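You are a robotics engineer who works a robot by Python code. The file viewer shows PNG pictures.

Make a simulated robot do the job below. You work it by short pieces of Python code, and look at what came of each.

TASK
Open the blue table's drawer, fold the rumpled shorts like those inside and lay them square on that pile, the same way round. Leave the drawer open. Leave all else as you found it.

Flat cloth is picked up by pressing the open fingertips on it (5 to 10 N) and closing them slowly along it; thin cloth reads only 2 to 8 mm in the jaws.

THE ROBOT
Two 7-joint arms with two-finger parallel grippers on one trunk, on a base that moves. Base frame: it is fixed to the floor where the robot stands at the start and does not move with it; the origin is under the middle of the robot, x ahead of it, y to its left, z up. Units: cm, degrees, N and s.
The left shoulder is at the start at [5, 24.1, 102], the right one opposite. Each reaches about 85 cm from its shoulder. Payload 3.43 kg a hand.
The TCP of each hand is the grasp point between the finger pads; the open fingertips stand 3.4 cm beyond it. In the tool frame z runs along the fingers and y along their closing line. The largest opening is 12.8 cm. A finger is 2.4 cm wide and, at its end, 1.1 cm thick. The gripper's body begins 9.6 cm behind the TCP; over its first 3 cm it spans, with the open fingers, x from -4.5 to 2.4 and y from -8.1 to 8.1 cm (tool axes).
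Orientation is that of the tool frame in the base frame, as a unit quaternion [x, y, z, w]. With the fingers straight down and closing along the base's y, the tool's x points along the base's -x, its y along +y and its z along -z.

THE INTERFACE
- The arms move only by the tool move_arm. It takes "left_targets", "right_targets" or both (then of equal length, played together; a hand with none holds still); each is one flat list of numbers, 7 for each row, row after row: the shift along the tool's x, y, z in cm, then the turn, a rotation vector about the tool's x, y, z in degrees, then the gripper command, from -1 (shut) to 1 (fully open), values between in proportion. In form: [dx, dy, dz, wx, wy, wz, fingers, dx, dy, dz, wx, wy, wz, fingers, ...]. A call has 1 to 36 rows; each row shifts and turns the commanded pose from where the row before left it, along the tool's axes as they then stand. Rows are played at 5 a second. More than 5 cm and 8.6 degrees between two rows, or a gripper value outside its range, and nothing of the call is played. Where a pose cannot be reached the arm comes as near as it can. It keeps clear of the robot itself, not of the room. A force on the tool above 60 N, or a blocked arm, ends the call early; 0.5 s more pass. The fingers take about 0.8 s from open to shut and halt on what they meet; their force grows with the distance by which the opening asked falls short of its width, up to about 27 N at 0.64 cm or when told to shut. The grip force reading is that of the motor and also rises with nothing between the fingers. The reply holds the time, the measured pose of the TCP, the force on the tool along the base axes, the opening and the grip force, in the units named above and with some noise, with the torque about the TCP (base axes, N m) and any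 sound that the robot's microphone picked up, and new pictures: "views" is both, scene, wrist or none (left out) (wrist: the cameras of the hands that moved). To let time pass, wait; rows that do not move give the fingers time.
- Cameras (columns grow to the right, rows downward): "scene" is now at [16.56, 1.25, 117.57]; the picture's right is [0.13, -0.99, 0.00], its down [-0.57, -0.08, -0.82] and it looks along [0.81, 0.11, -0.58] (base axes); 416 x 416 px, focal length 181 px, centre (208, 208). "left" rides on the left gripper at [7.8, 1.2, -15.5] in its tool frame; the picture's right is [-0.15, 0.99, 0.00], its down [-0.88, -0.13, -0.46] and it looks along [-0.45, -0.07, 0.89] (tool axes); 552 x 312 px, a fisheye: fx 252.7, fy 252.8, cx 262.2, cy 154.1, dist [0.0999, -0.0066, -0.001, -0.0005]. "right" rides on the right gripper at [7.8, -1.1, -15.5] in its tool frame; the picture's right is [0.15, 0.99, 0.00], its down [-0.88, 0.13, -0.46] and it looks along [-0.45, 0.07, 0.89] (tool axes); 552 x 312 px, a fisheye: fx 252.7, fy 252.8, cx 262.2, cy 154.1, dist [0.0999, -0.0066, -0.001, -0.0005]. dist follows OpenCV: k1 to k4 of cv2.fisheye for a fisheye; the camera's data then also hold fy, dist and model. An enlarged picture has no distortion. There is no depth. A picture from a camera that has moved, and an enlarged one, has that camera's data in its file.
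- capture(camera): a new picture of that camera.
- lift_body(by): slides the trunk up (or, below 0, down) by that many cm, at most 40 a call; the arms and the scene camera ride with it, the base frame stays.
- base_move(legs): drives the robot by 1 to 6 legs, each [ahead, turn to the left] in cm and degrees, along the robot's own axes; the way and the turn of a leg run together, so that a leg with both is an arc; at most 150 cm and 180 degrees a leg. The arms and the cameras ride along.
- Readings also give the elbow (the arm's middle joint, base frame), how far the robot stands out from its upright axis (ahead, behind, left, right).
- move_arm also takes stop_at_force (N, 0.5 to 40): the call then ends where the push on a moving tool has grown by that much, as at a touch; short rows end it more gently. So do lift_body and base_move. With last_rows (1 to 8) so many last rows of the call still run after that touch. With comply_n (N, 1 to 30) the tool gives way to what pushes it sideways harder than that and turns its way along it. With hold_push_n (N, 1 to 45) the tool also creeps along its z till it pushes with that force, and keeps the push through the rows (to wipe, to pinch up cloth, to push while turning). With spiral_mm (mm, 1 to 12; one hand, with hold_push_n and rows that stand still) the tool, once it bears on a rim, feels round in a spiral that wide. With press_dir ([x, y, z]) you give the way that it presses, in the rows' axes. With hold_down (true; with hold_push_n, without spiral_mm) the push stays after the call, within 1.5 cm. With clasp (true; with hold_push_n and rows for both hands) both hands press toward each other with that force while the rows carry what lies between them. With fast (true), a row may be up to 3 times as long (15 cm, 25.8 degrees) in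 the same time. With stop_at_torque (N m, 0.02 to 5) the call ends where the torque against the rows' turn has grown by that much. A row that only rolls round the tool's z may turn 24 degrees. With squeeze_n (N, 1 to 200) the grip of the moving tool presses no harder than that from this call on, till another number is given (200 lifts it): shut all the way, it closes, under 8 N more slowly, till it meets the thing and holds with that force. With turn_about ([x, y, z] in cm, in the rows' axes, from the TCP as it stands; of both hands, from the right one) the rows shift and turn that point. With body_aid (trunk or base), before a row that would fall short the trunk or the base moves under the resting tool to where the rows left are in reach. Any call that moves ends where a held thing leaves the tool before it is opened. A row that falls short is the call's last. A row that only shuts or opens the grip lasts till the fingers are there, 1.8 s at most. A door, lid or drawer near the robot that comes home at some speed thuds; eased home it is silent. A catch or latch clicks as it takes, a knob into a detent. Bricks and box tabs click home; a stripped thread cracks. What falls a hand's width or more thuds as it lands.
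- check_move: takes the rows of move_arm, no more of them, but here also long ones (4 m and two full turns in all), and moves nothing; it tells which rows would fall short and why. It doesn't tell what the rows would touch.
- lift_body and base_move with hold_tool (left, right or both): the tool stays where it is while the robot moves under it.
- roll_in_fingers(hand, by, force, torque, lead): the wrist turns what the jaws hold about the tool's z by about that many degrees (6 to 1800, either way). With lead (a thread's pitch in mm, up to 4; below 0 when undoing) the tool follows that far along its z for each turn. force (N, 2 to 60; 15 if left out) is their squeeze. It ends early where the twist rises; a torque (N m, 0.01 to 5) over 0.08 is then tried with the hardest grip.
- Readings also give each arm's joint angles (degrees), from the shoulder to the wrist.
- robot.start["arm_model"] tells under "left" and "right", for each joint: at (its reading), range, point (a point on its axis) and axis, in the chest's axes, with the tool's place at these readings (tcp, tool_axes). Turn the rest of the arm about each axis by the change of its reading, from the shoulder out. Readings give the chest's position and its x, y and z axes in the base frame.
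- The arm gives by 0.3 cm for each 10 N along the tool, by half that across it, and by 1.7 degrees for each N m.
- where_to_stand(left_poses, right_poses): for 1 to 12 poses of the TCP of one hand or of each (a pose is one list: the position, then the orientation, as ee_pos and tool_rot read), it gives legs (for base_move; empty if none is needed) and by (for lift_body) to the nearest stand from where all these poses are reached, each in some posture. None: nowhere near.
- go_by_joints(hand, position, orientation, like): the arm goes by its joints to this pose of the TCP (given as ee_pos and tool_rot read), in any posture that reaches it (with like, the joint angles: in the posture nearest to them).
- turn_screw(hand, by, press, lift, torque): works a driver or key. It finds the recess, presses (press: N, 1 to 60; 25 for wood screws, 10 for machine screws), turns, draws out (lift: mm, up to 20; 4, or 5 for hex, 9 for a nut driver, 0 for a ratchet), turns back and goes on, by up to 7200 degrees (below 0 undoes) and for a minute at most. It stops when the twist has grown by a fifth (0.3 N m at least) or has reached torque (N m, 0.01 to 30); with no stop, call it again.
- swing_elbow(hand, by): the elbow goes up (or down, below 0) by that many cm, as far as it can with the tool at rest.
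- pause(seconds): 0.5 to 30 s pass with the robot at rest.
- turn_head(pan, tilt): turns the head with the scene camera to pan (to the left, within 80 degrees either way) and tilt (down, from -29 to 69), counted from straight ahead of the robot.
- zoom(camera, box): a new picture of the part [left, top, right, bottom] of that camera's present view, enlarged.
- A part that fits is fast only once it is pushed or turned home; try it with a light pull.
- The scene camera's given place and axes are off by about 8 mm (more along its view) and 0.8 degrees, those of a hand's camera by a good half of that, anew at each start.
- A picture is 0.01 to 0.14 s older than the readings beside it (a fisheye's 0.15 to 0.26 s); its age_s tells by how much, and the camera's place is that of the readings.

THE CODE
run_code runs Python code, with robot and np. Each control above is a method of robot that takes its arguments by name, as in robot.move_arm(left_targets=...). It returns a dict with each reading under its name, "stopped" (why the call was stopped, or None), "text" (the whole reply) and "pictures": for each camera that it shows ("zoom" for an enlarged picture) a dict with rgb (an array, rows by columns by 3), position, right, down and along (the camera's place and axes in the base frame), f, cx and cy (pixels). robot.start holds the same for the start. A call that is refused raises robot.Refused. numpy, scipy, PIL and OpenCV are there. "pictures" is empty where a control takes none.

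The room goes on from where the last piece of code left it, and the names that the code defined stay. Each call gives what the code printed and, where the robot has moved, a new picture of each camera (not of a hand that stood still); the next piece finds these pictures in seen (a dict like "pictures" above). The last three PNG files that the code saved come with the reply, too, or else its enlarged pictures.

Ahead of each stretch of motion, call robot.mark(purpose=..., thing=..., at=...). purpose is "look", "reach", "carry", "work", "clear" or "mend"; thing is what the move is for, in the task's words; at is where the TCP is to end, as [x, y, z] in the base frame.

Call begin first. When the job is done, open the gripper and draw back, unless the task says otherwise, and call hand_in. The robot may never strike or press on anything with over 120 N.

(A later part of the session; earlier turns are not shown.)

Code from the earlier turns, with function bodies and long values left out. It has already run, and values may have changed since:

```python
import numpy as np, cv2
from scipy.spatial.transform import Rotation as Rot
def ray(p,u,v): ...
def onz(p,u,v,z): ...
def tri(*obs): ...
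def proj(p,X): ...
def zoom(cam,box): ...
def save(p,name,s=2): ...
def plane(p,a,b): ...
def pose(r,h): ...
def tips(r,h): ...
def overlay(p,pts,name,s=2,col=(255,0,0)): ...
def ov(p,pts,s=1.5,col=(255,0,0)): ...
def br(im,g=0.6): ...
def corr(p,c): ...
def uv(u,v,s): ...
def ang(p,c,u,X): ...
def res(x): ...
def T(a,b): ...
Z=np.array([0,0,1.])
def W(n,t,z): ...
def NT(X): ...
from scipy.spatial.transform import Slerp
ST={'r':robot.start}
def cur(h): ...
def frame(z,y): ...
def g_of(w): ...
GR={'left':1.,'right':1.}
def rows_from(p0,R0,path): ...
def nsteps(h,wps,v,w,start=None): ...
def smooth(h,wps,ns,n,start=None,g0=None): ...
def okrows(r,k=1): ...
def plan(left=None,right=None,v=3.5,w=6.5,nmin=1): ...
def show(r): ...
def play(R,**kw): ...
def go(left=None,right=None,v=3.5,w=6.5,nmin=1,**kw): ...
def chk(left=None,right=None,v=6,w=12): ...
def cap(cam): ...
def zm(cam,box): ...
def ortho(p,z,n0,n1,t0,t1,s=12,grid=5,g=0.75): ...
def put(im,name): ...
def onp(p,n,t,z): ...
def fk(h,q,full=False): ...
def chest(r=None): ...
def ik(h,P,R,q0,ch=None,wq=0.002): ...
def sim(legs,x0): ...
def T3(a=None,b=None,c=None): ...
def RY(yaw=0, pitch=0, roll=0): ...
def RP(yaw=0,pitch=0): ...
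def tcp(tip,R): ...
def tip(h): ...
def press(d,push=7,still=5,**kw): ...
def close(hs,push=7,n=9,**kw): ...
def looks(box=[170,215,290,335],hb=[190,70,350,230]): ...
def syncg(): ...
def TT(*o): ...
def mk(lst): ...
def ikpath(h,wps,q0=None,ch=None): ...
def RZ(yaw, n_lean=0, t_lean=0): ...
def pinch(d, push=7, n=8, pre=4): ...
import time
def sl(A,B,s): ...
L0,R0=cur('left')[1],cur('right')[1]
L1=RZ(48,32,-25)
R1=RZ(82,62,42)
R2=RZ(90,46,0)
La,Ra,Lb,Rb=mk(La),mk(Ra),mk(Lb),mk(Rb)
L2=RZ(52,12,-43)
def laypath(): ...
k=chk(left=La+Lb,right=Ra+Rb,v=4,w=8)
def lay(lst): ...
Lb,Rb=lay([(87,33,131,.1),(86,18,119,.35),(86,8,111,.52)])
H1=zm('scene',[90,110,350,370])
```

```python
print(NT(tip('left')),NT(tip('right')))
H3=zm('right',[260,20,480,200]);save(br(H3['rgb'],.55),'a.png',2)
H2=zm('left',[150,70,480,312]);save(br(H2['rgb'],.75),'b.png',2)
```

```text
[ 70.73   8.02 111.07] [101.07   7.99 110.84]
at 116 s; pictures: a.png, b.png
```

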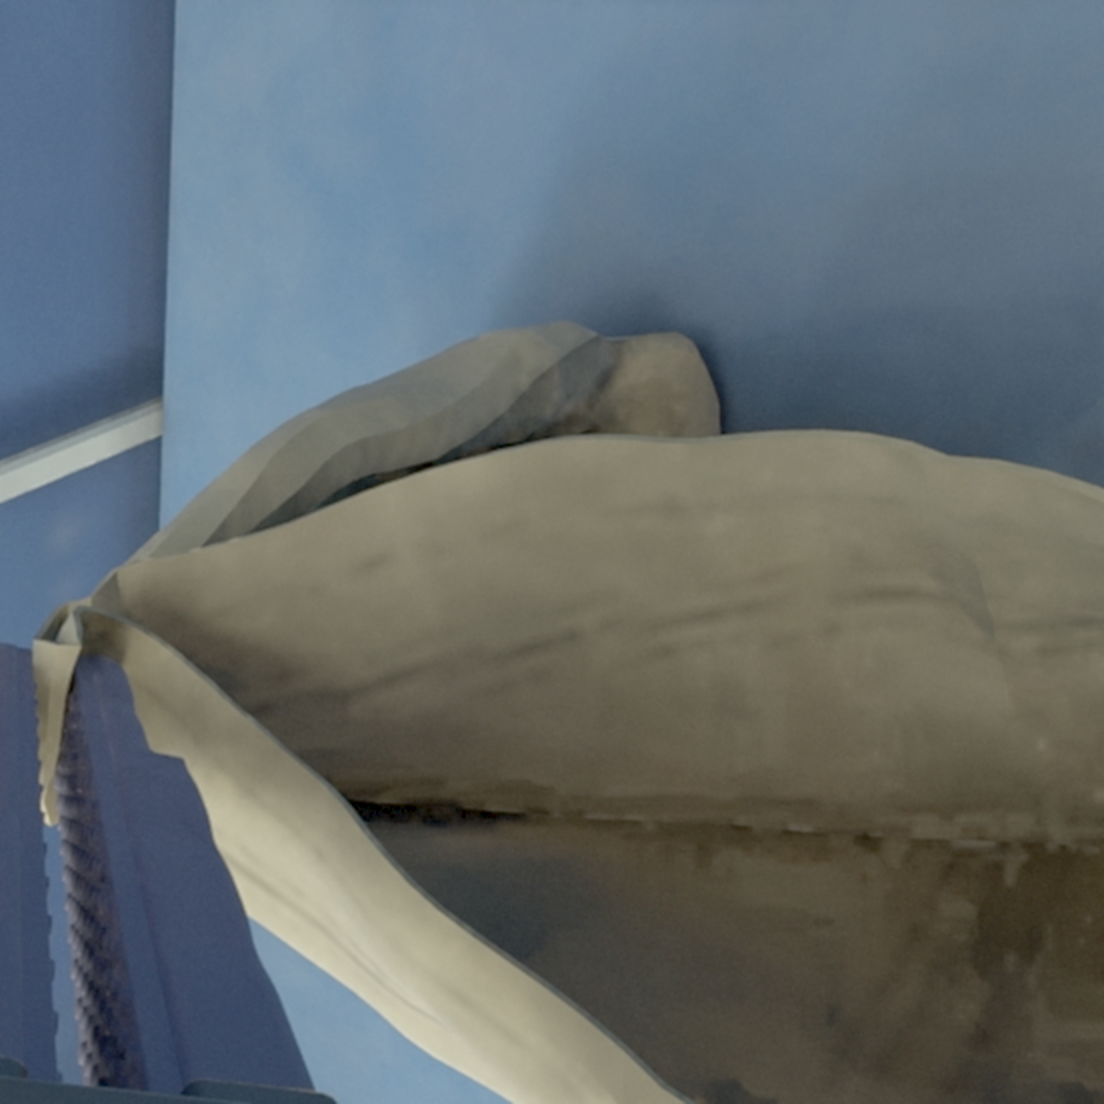

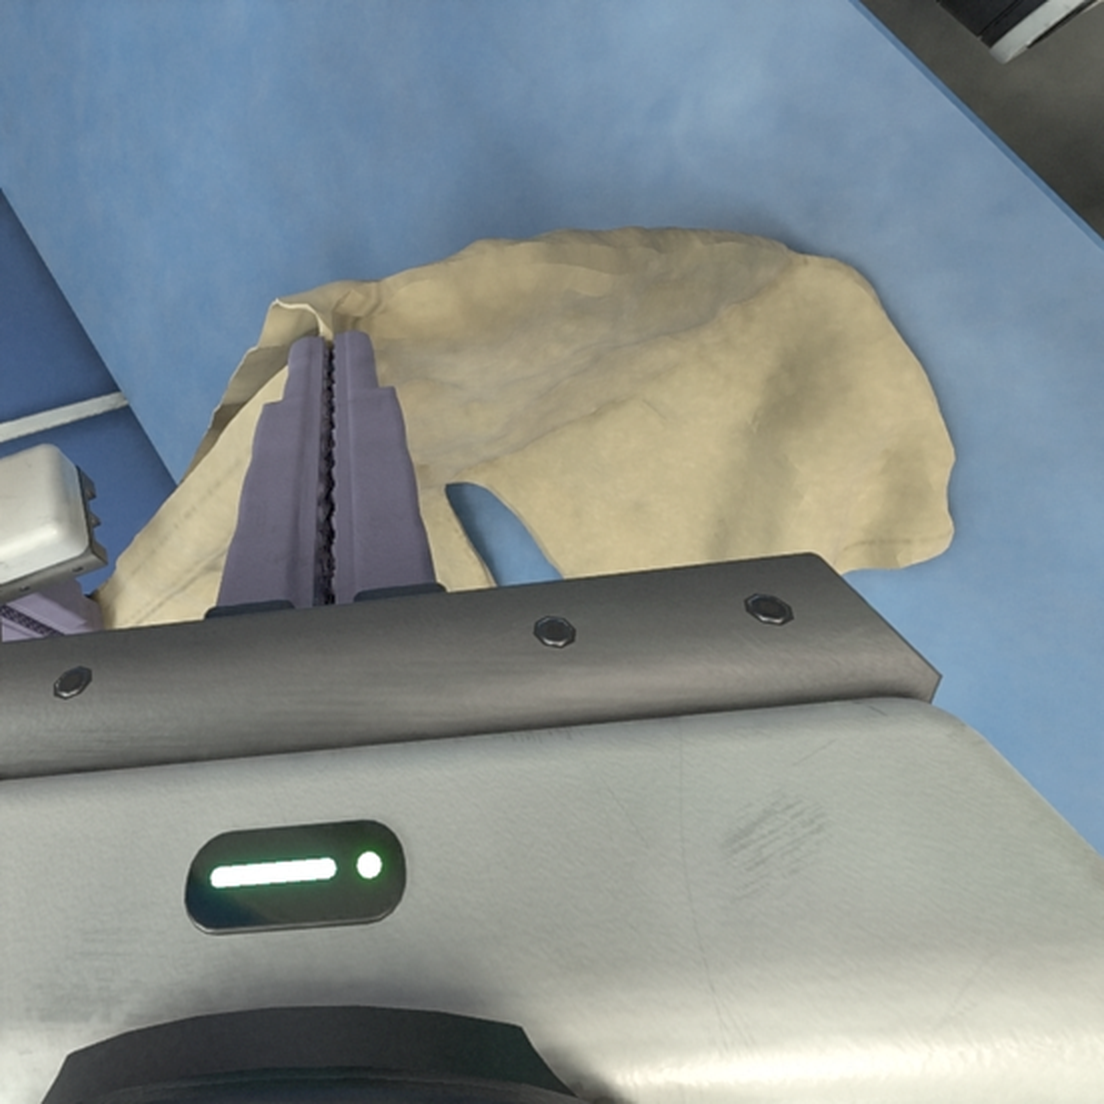

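```python
def lay(lst,hw=14.5):
    Lb=[];Rb=[]
    for n,t,z,s in lst:
        Lb.append(((n-hw,t,z),sl(L1,L2,s),-1));Rb.append(((n+hw,t,z),sl(R1,R2,s),-1))
    return mk(Lb),mk(Rb)
Lb,Rb=lay([(86.5,-5,101,.78),(86.5,-12.5,92.5,.93),(86.5,-15,85,1)])
k=chk(left=Lb,right=Rb,v=2.5,w=5)
if 'every row' in k['text']:
    r=go(left=Lb,right=Rb,v=2.4,w=5.5)
    H1=zm('scene',[130,150,416,416]);save(br(H1['rgb'],.75),'a.png',2.5)
    put(ortho(H1,83,56,120,-26,44,14),'b.png')
```

```text
16 every row is in reach
t 119.8 stopped None
  left [ 70.67 -12.76  87.5 ] F [ 4.52  0.26 -2.5 ] open 0.2 gf 26.8 q [74.1, -13.7, -99.4, 75.7, 59.0, -38.8, 151.4] elb [ 64.4   32.79 109.5 ]
  right [ 98.84 -15.18  87.39] F [-3.17  0.39  2.9 ] open 0.33 gf 27.4 q [84.7, 52.1, -108.5, 85.5, 42.4, -36.2, -23.5] elb [ 58.26 -29.72 115.4 ]
   left joints allow a turn about the tool's z of: [60.0, -30.0] | right joints allow a turn about the tool's z of: [260.0, -180.0]
at 120 s; pictures: scene, right, left, a.png, b.png
```

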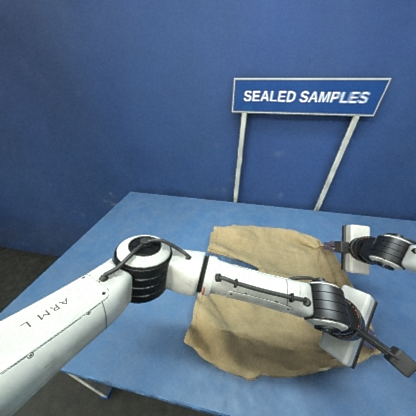

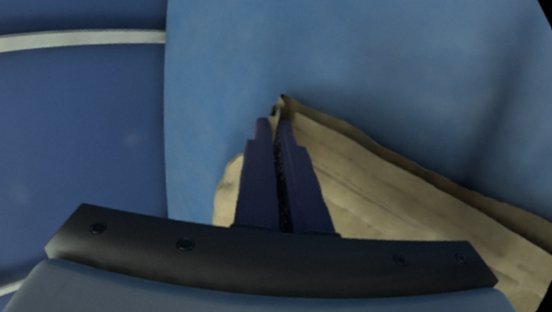

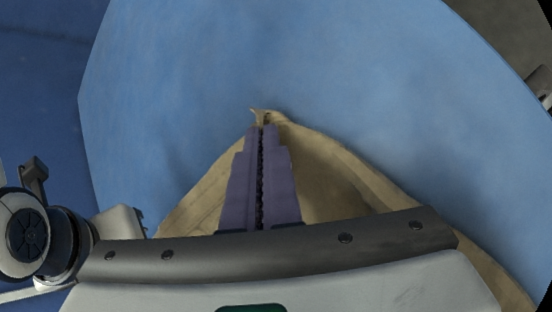

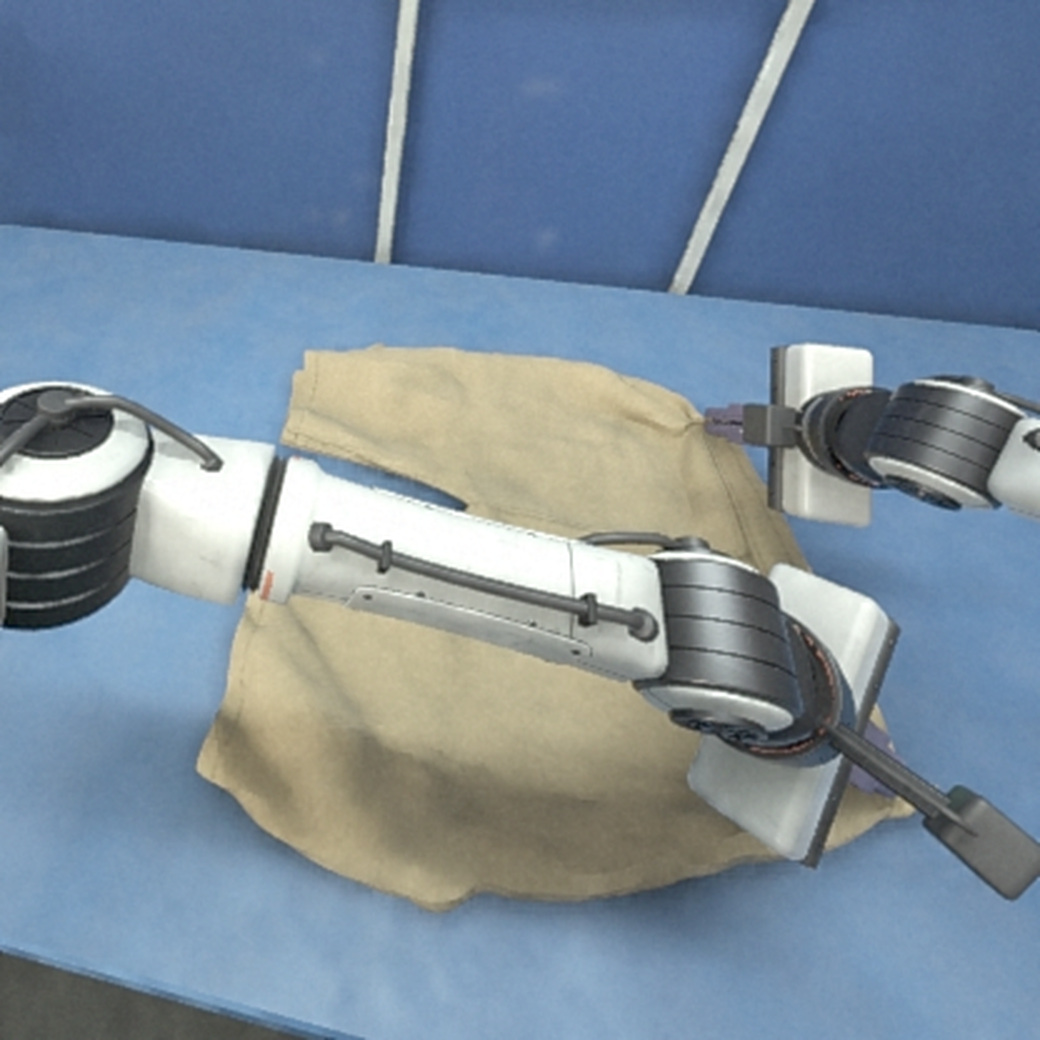

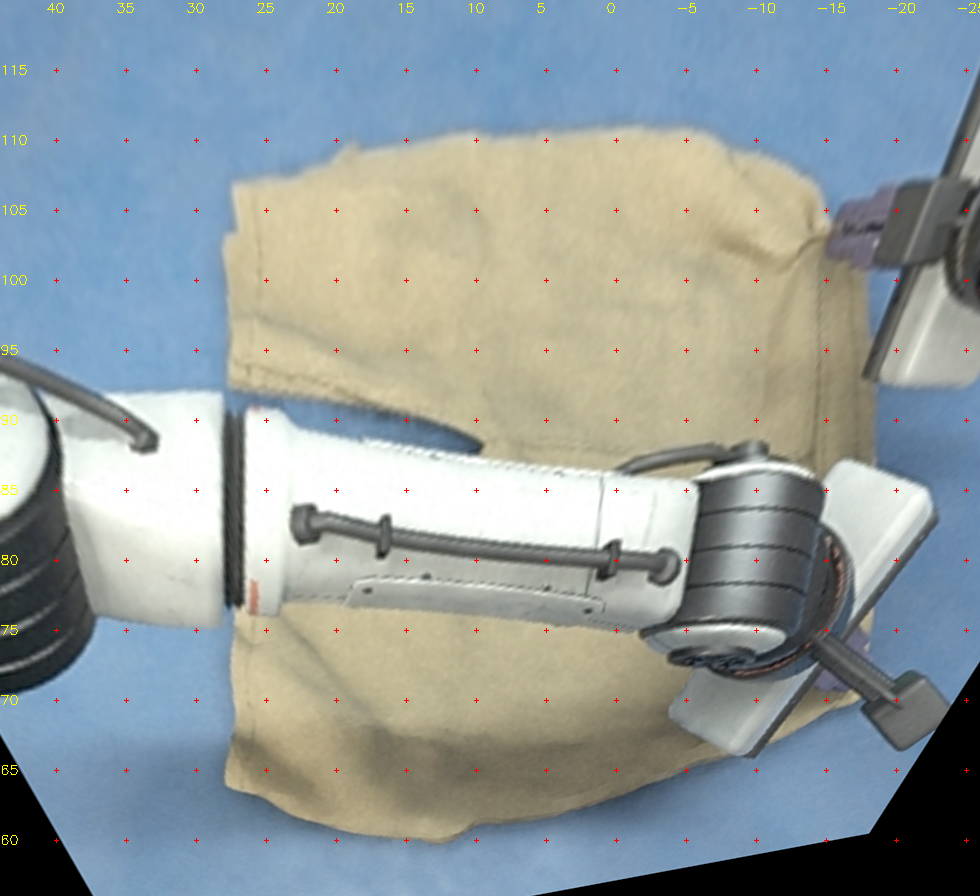

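```python
robot.mark(purpose='clear',thing='rumpled shorts',at=list(W(100,-17,95)))
g=g_of(3.2)
r=play({h+'_targets':[0,0,0,0,0,0,g] for h in('left','right')})
(pl,Rl),(pr_,Rr)=cur('left'),cur('right');g=g_of(4.8)
wl=[(pl-3*Rl.apply([0,0,1.])+3*Z,Rl,g)]+mk([((68,8,98),RZ(10,5,-20),g),((64,27,95),RZ(-50,0,0),g)])
wr=[(pr_-3*Rr.apply([0,0,1.])+3*Z,Rr,g)]+mk([((88,-19,97),RZ(80,25,0),g),((70,-17,95),RZ(70,0,0),g)])
k=chk(left=wl,right=wr,v=3,w=7)
ikpath('left',wl);ikpath('right',wr)
```

```text
t 120.6 stopped None
  left [ 70.36 -12.94  87.46] F [ 1.25 -0.42 -1.7 ] open 3.2 gf 0.0 q [73.8, -13.7, -99.5, 75.8, 59.3, -38.1, 150.4] elb [ 64.41  32.78 109.3 ]
  right [ 99.05 -15.12  87.43] F [0.28 0.76 1.5 ] open 3.23 gf 0.1 q [84.8, 51.7, -108.5, 85.0, 42.7, -36.2, -23.9] elb [ 58.35 -29.54 115.4 ]
   left joints allow a turn about the tool's z of: [60.0, -30.0] | right joints allow a turn about the tool's z of: [260.0, -180.0]
20 every row is in reach
left [ 70. -11.  93.] [ 79.  -9. -96.  85.  61. -43. 154.] err 0.00 elb [ 66.  35. 112.] wr [ 66.   5. 109.]
left [ 68.   9. 101.] [ 96.  13. -86. 109.  91. -74. 105.] err 0.00 elb [ 66.  47. 121.] wr [ 66.  17. 123.]
left [64. 27. 98.] [ 97.  33. -89. 125.  98. -91.  41.] err 0.00 elb [ 62.  57. 121.] wr [ 64.  27. 122.]
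right [ 97. -15.  93.] [  91.   57. -108.   95.   47.  -42.  -27.] err 0.00 elb [ 56. -32. 118.] wr [ 80. -15. 109.]
right [ 87. -19. 100.] [ 103.   68. -100.  102.   80.  -71.  -42.] err 0.00 elb [ 51. -35. 121.] wr [ 77. -19. 121.]
right [ 70. -17.  98.] [ 107.   76. -101.  119.   96.  -93.  -26.] err 0.00 elb [ 47. -36. 120.] wr [ 70. -17. 122.]
at 121 s; pictures: scene, right, left
```

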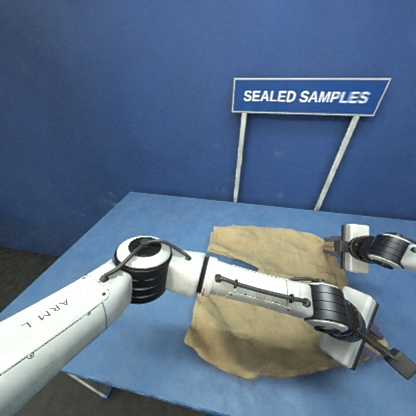

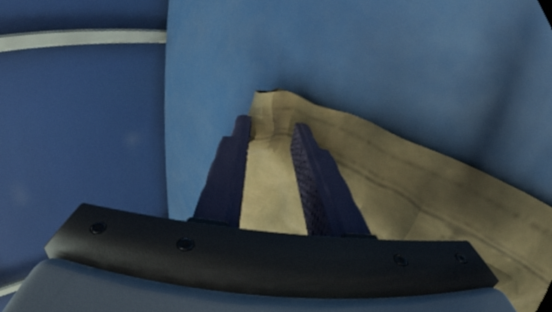

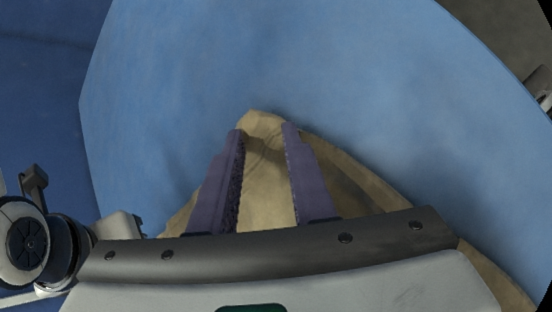

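```python
wl=[(pl-3*Rl.apply([0,0,1.])+3*Z,Rl,g)]+mk([((68,8,98),RZ(-10,5,-20),g),((64,29,95),RZ(-85,0,0),g)])
wr=[(pr_-3*Rr.apply([0,0,1.])+3*Z,Rr,g)]+mk([((88,-19,97),RZ(88,25,0),g),((70,-17,95),RZ(85,0,0),g)])
robot.mark(purpose='reach',thing='near side edge of the shorts',at=list(W(64,26,85.5)))
r=go(left=wl,right=wr,v=3.2,w=7.2)
D1=zm('scene',[150,170,416,416]);save(br(D1['rgb'],.75),'a.png',2.5)
put(ortho(D1,83,56,120,-26,44,14),'b.png')
D2=cap('left');D3=cap('right')
put(np.hstack([ortho(D2,83,54,84,5,37,18,grid=2),ortho(D3,83,58,88,-26,6,18,grid=2,g=.65)]),'c.png')
```

```text
t 125.9 stopped None
  left [63.99 28.96 98.59] F [ 1.5  -1.45  0.  ] open 4.8 gf 0.2 q [99.7, 36.6, -91.0, 126.1, 99.4, -89.4, 2.9] elb [ 60.94  58.85 122.3 ]
  right [ 69.89 -16.94  98.31] F [0.81 0.26 0.8 ] open 4.85 gf 0.1 q [110.9, 76.0, -105.6, 119.1, 96.5, -91.8, -40.7] elb [ 46.96 -36.39 120.7 ]
   left joints allow a turn about the tool's z of: [170.0, -170.0] | right joints allow a turn about the tool's z of: [210.0, -130.0]
at 126 s; pictures: scene, right, left, a.png, b.png, c.png
```

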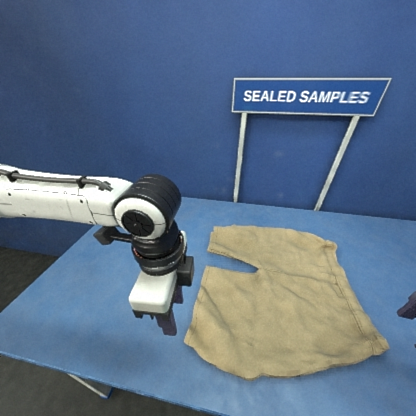

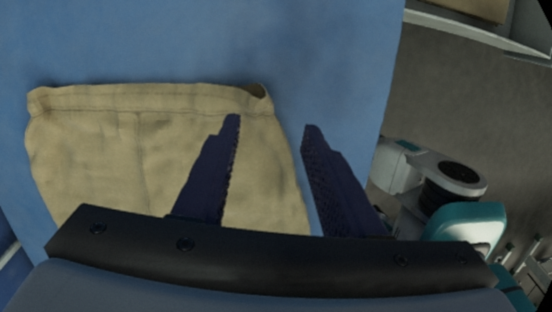

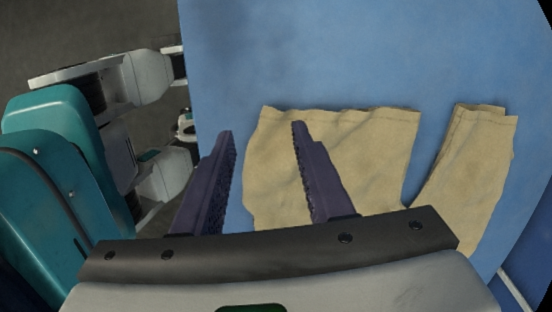

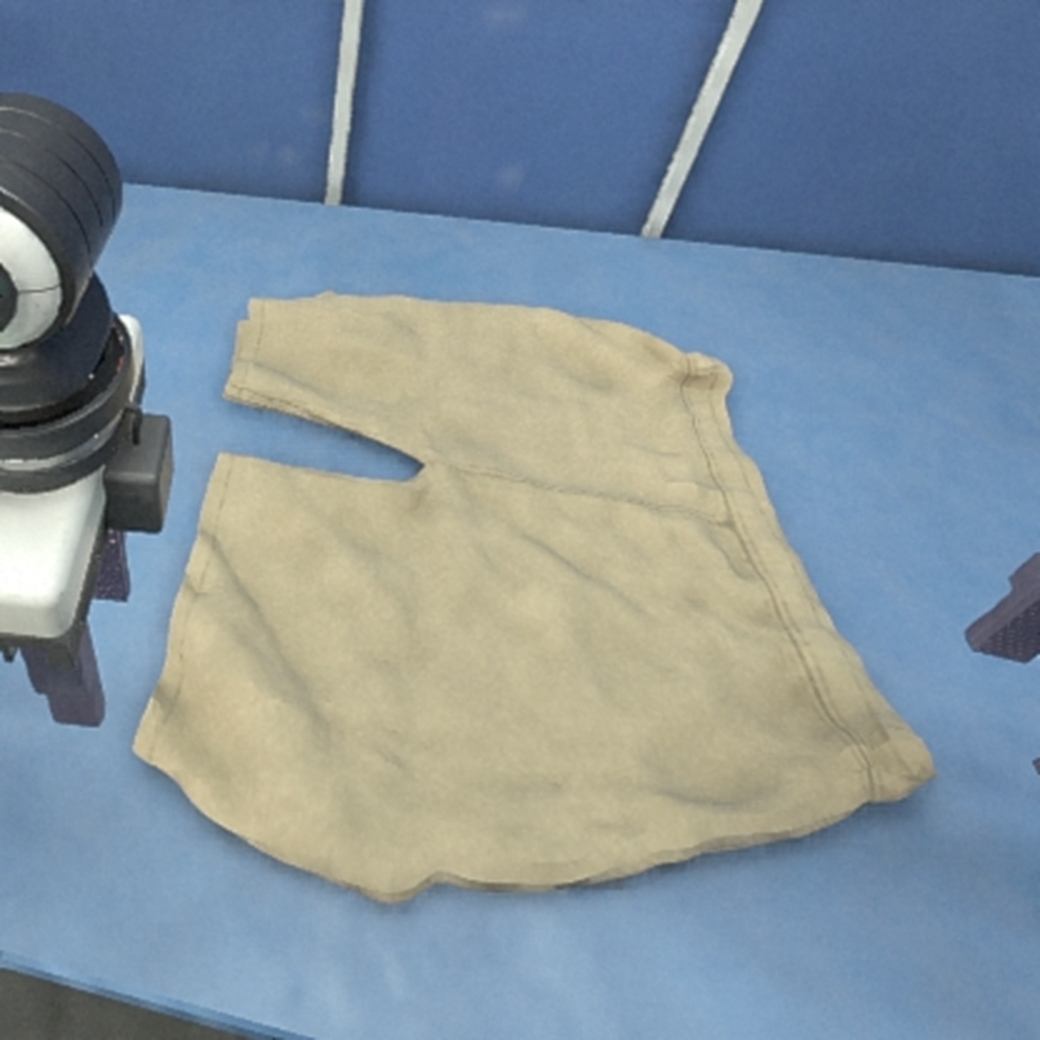

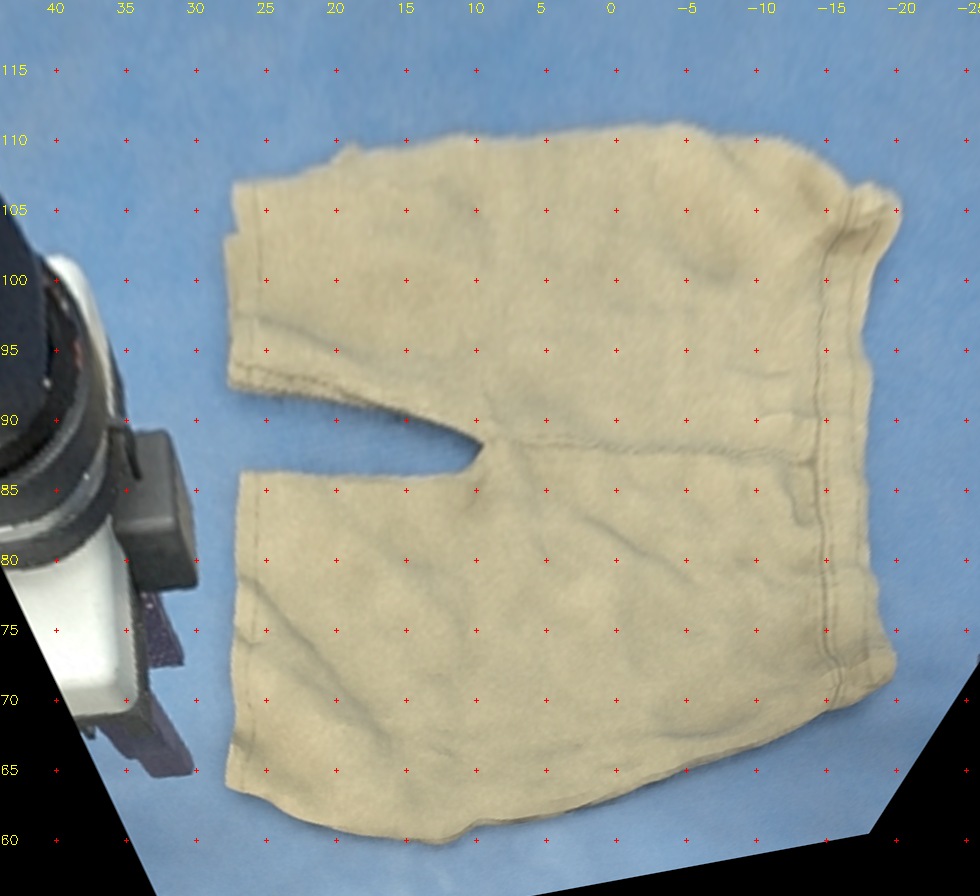

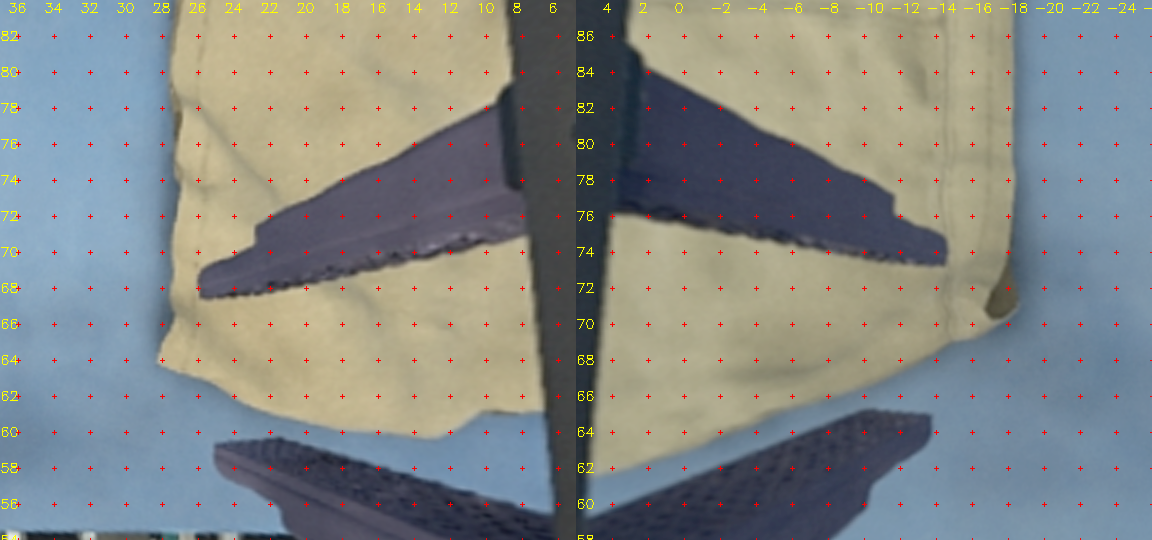

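```python
F1=zm('left',[435,85,530,180]);F2=zm('left',[235,80,430,200]);F3=zm('right',[15,50,300,200])
save(br(F1['rgb'],.75),'a.png',2);save(br(F2['rgb'],.75),'b.png',2);save(br(F3['rgb'],.6),'c.png',2)
```

```text
at 126 s; pictures: a.png, b.png, c.png
```

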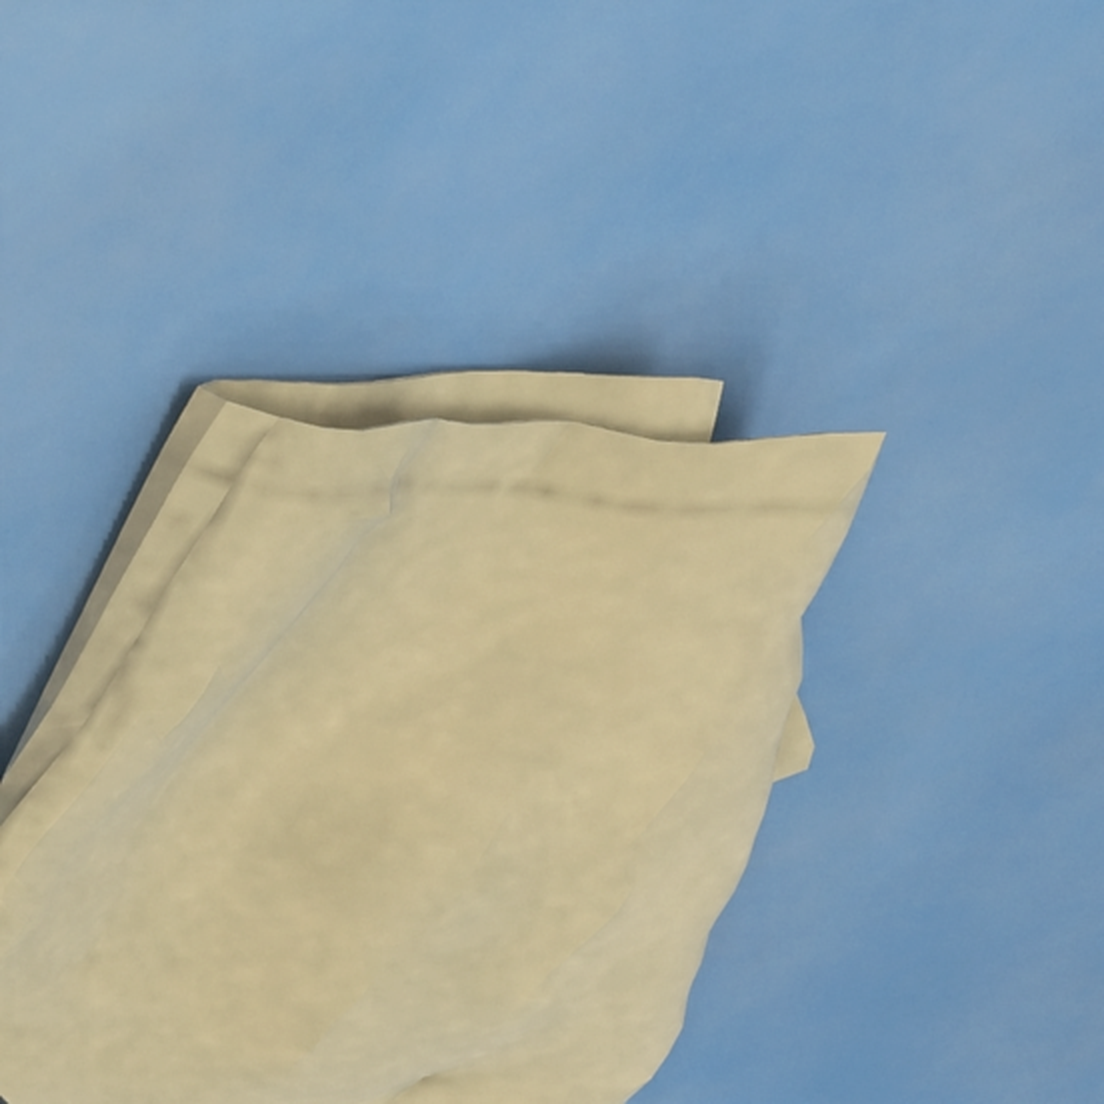

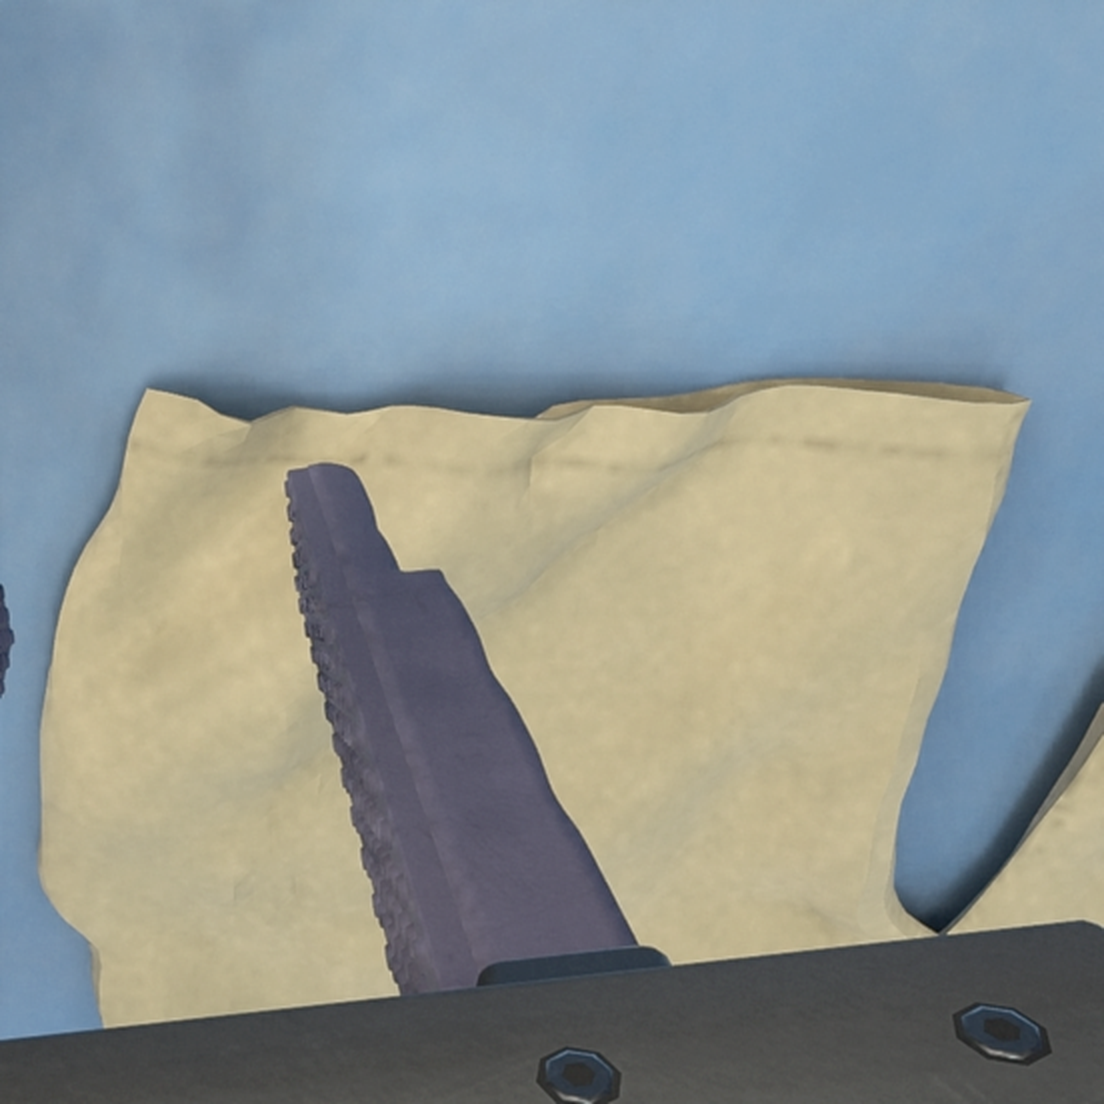

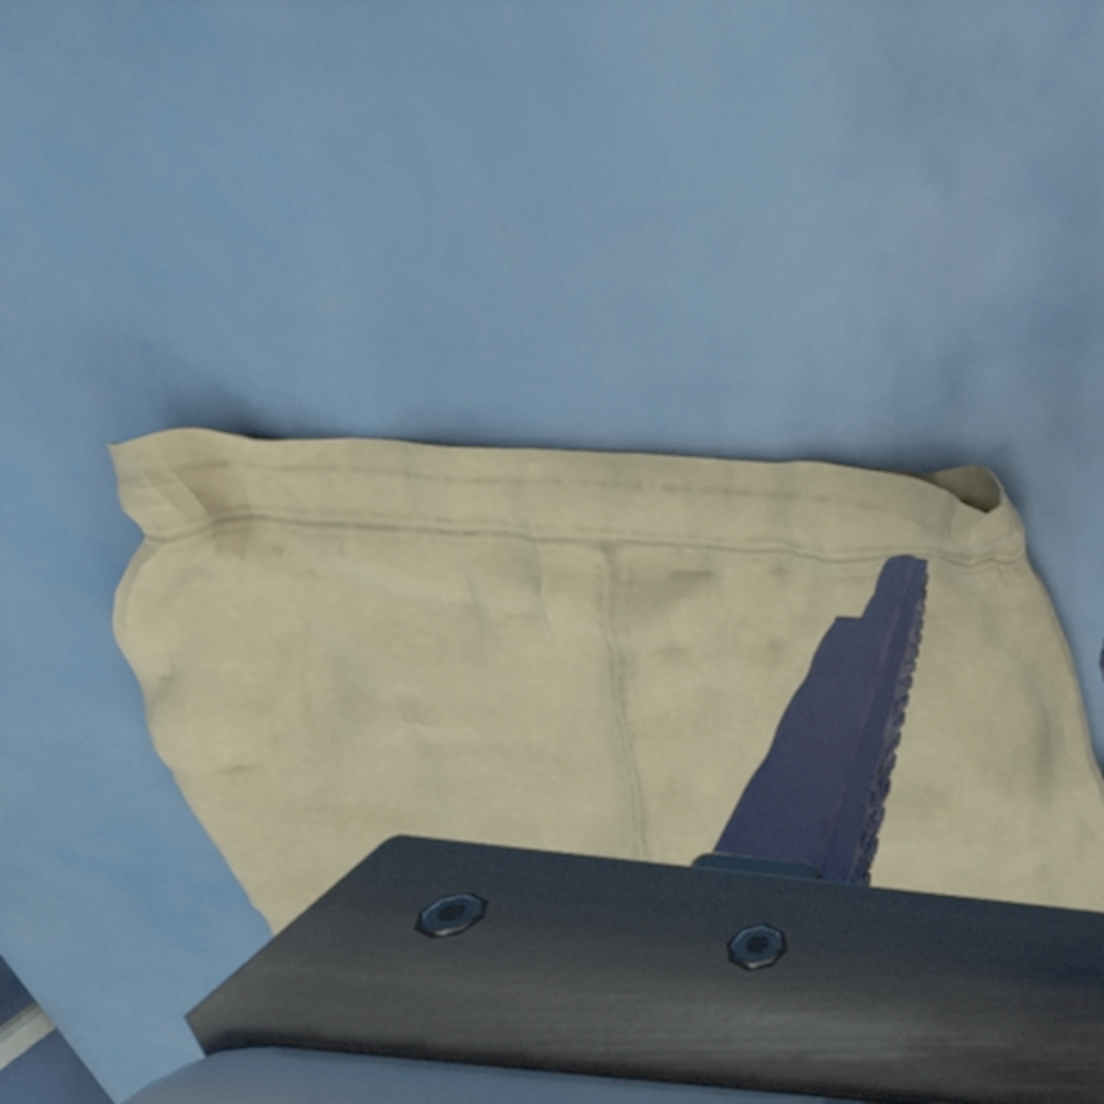

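```python
g=g_of(4.8)
RLg=RZ(-103,0,0);RRg=RZ(103,0,0)
gl=mk([((63.9,24.9,84.6),RLg,g)]);gr=mk([((71.3,-15.7,85.2),RRg,g)])
def flap(nc,phi,lean,rw=16.5,rh=24.0,z0=82.6):
    a=np.radians(phi)
    return ((nc-rh*np.cos(a),24.9,z0+rh*np.sin(a)),RZ(-103+13*min(phi,90)/90,lean,0),-1),((nc-rw*np.cos(a),-15.7,z0+rw*np.sin(a)),RZ(103-13*min(phi,90)/90,lean,0),-1)
F=[flap(85,15,0),flap(77,38,-5),flap(68,65,-10),flap(68,90,5),flap(68,125,25),flap(68,160,35),flap(68,173,38)]
k=chk(left=gl+mk([f[0] for f in F]),right=gr+mk([f[1] for f in F]),v=4,w=8)
ikpath('left',gl+mk([f[0] for f in F]));ikpath('right',gr+mk([f[1] for f in F]))
if 'every row' in k['text']:
    r=go(left=gl,right=gr,v=2.5)
    r=press({'left':1.9,'right':2.4},still=2)
    _=looks(box=[160,170,416,416])
```

```text
20 every row is in reach
left [64. 25. 88.] [  89.   27. -101.  122.   83.  -80.   -9.] err 0.00 elb [ 64.  55. 117.] wr [ 64.  25. 112.]
left [62. 25. 92.] [ 93.  28. -97. 127.  89. -84.  -3.] err 0.00 elb [ 64.  55. 119.] wr [ 62.  25. 116.]
left [ 58.  25. 101.] [101.  28. -87. 128. 108. -90.   1.] err 0.00 elb [ 63.  55. 124.] wr [ 60.  25. 124.]
left [ 58.  25. 108.] [107.  28. -80. 120. 122. -96.   1.] err 0.00 elb [ 62.  55. 126.] wr [ 63.  25. 131.]
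left [ 68.  25. 110.] [111.  27. -83. 112. 109. -98.  -4.] err 0.00 elb [ 62.  54. 128.] wr [ 66.  25. 133.]
left [ 80.  25. 105.] [107.  26. -93. 108.  81. -86. -10.] err 0.00 elb [ 63.  54. 126.] wr [ 70.  25. 127.]
left [89. 25. 94.] [  94.   23. -104.   99.   56.  -70.   -7.] err 0.00 elb [ 65.  52. 119.] wr [ 75.  25. 113.]
left [90. 25. 88.] [  88.   21. -107.   95.   46.  -66.   -2.] err 0.00 elb [ 65.  52. 116.] wr [ 75.  25. 107.]
right [ 71. -16.  89.] [ 100.   71. -112.  116.   87.  -77.  -57.] err 0.00 elb [ 50. -35. 119.] wr [ 71. -16. 112.]
right [ 69. -16.  90.] [ 102.   75. -111.  121.   87.  -80.  -53.] err 0.00 elb [ 48. -36. 119.] wr [ 69. -16. 114.]
right [ 64. -16.  96.] [ 109.   80. -106.  128.   98.  -93.  -49.] err 0.00 elb [ 45. -37. 120.] wr [ 66. -16. 120.]
right [ 62. -16. 101.] [ 114.   80. -103.  128.  108. -103.  -43.] err 0.00 elb [ 45. -37. 120.] wr [ 66. -16. 124.]
right [ 68. -16. 102.] [ 116.   80. -101.  127.   99.  -96.  -41.] err 0.00 elb [ 45. -37. 121.] wr [ 66. -16. 126.]
right [ 76. -16.  99.] [ 109.   80. -105.  128.   76.  -75.  -39.] err 0.00 elb [ 45. -37. 120.] wr [ 66. -16. 121.]
right [ 82. -16.  91.] [  95.   76. -111.  122.   51.  -55.  -27.] err 0.00 elb [ 48. -36. 118.] wr [ 68. -16. 110.]
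right [ 82. -16.  87.] [  89.   74. -113.  120.   39.  -50.  -19.] err 0.00 elb [ 48. -36. 117.] wr [ 68. -16. 106.]
t 127.3 stopped None
  left [63.96 24.9  87.97] F [ 0.36 -0.18  1.1 ] open 4.8 gf 0.1 q [88.7, 27.0, -101.4, 121.5, 82.9, -80.7, -9.5] elb [ 63.89  54.3  116.8 ]
  right [ 71.31 -15.6   88.57] F [-0.13  0.63  1.2 ] open 4.85 gf 0.1 q [100.6, 70.9, -113.4, 115.9, 87.5, -76.6, -56.9] elb [ 49.83 -35.39 119.3 ]
   left joints allow a turn about the tool's z of: [160.0, -180.0] | right joints allow a turn about the tool's z of: [220.0, -110.0]
t 128.7 stopped None
  left [63.95 24.89 86.39] F [ 1.79 -0.24  1.1 ] open 4.8 gf 0.1 q [87.0, 26.8, -102.8, 120.8, 80.4, -79.5, -9.4] elb [ 63.89  54.3  115.9 ]
  right [ 71.33 -15.63  86.23] F [-0.35  0.85  0.3 ] open 4.85 gf 0.1 q [97.5, 70.1, -114.3, 114.9, 85.2, -73.3, -56.5] elb [ 50.28 -35.17 118.6 ]
   left joints allow a turn about the tool's z of: [160.0, -190.0] | right joints allow a turn about the tool's z of: [220.0, -110.0]
  tip left [63.94 24.9  82.99]
  tip right [ 71.32 -15.63  82.83]
at 129 s; pictures: scene, right, left, a.png, b.png
```

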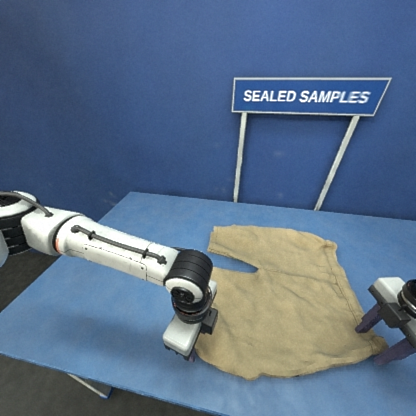

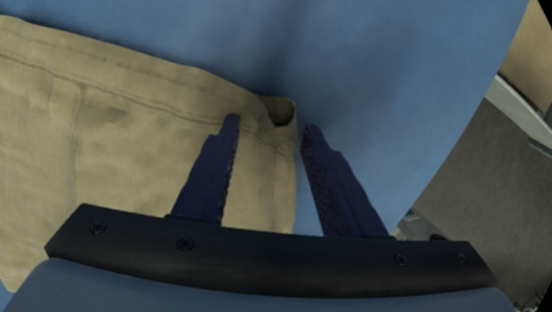

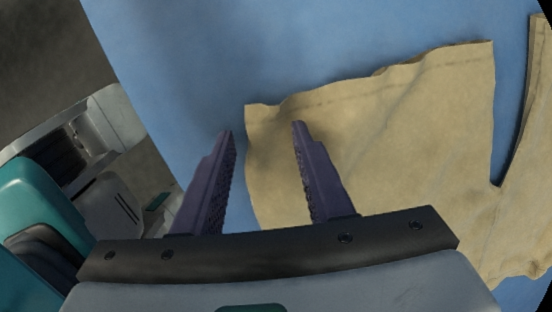

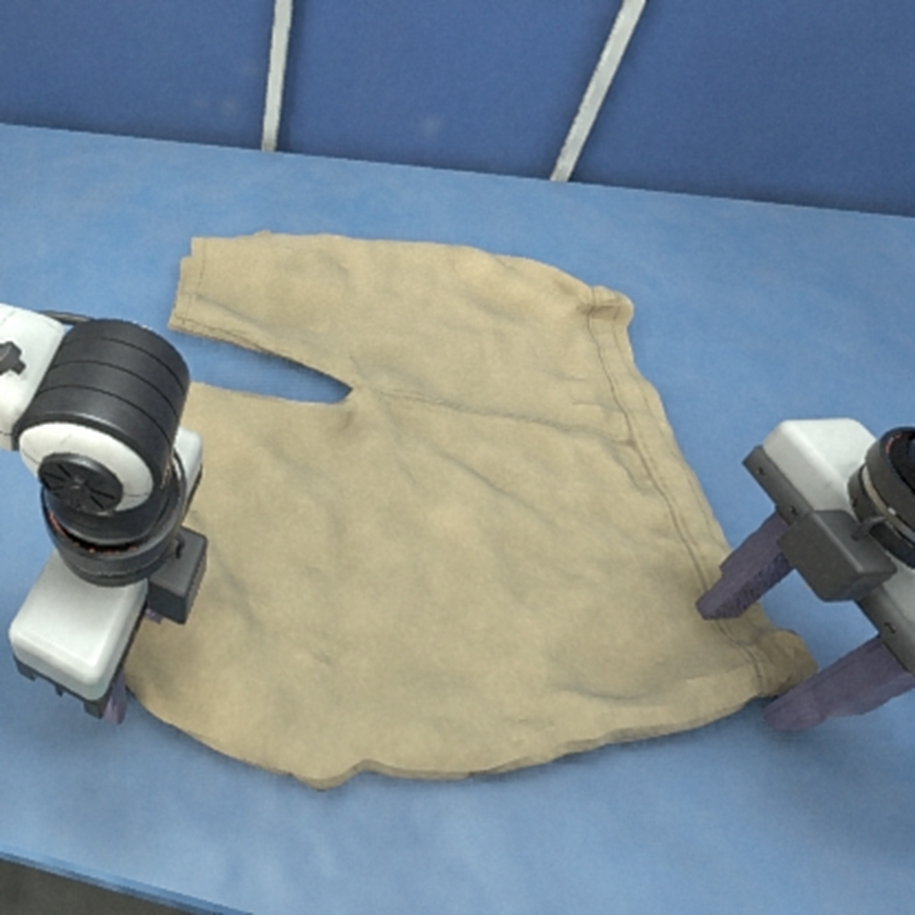

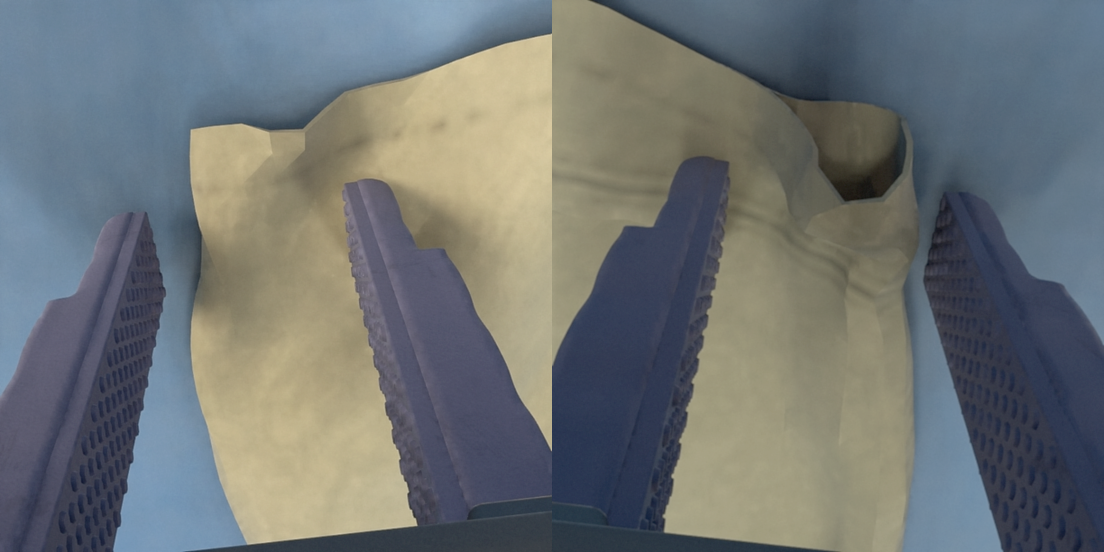

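```python
r=pinch({'left':0.4,'right':-0.4},push=8,pre=6)
_=looks(box=[160,170,416,416])
```

```text
t 139.2 stopped None
  left [64.24 24.84 85.63] F [1.53 1.24 8.4 ] open 0.28 gf 26.7 q [85.9, 26.9, -103.3, 120.1, 78.9, -78.7, -9.9] elb [ 63.8   54.35 115.4 ]
  right [ 71.78 -15.44  85.69] F [-0.73  2.29  7.8 ] open 0.68 gf 9.5 q [96.2, 69.3, -113.9, 113.6, 84.9, -72.1, -56.4] elb [ 50.73 -34.96 118.4 ]
   left joints allow a turn about the tool's z of: [160.0, -190.0] | right joints allow a turn about the tool's z of: [220.0, -110.0]
  tip left [64.26 24.84 82.23]
  tip right [ 71.78 -15.41  82.29]
at 140 s; pictures: scene, right, left, a.png, b.png
```

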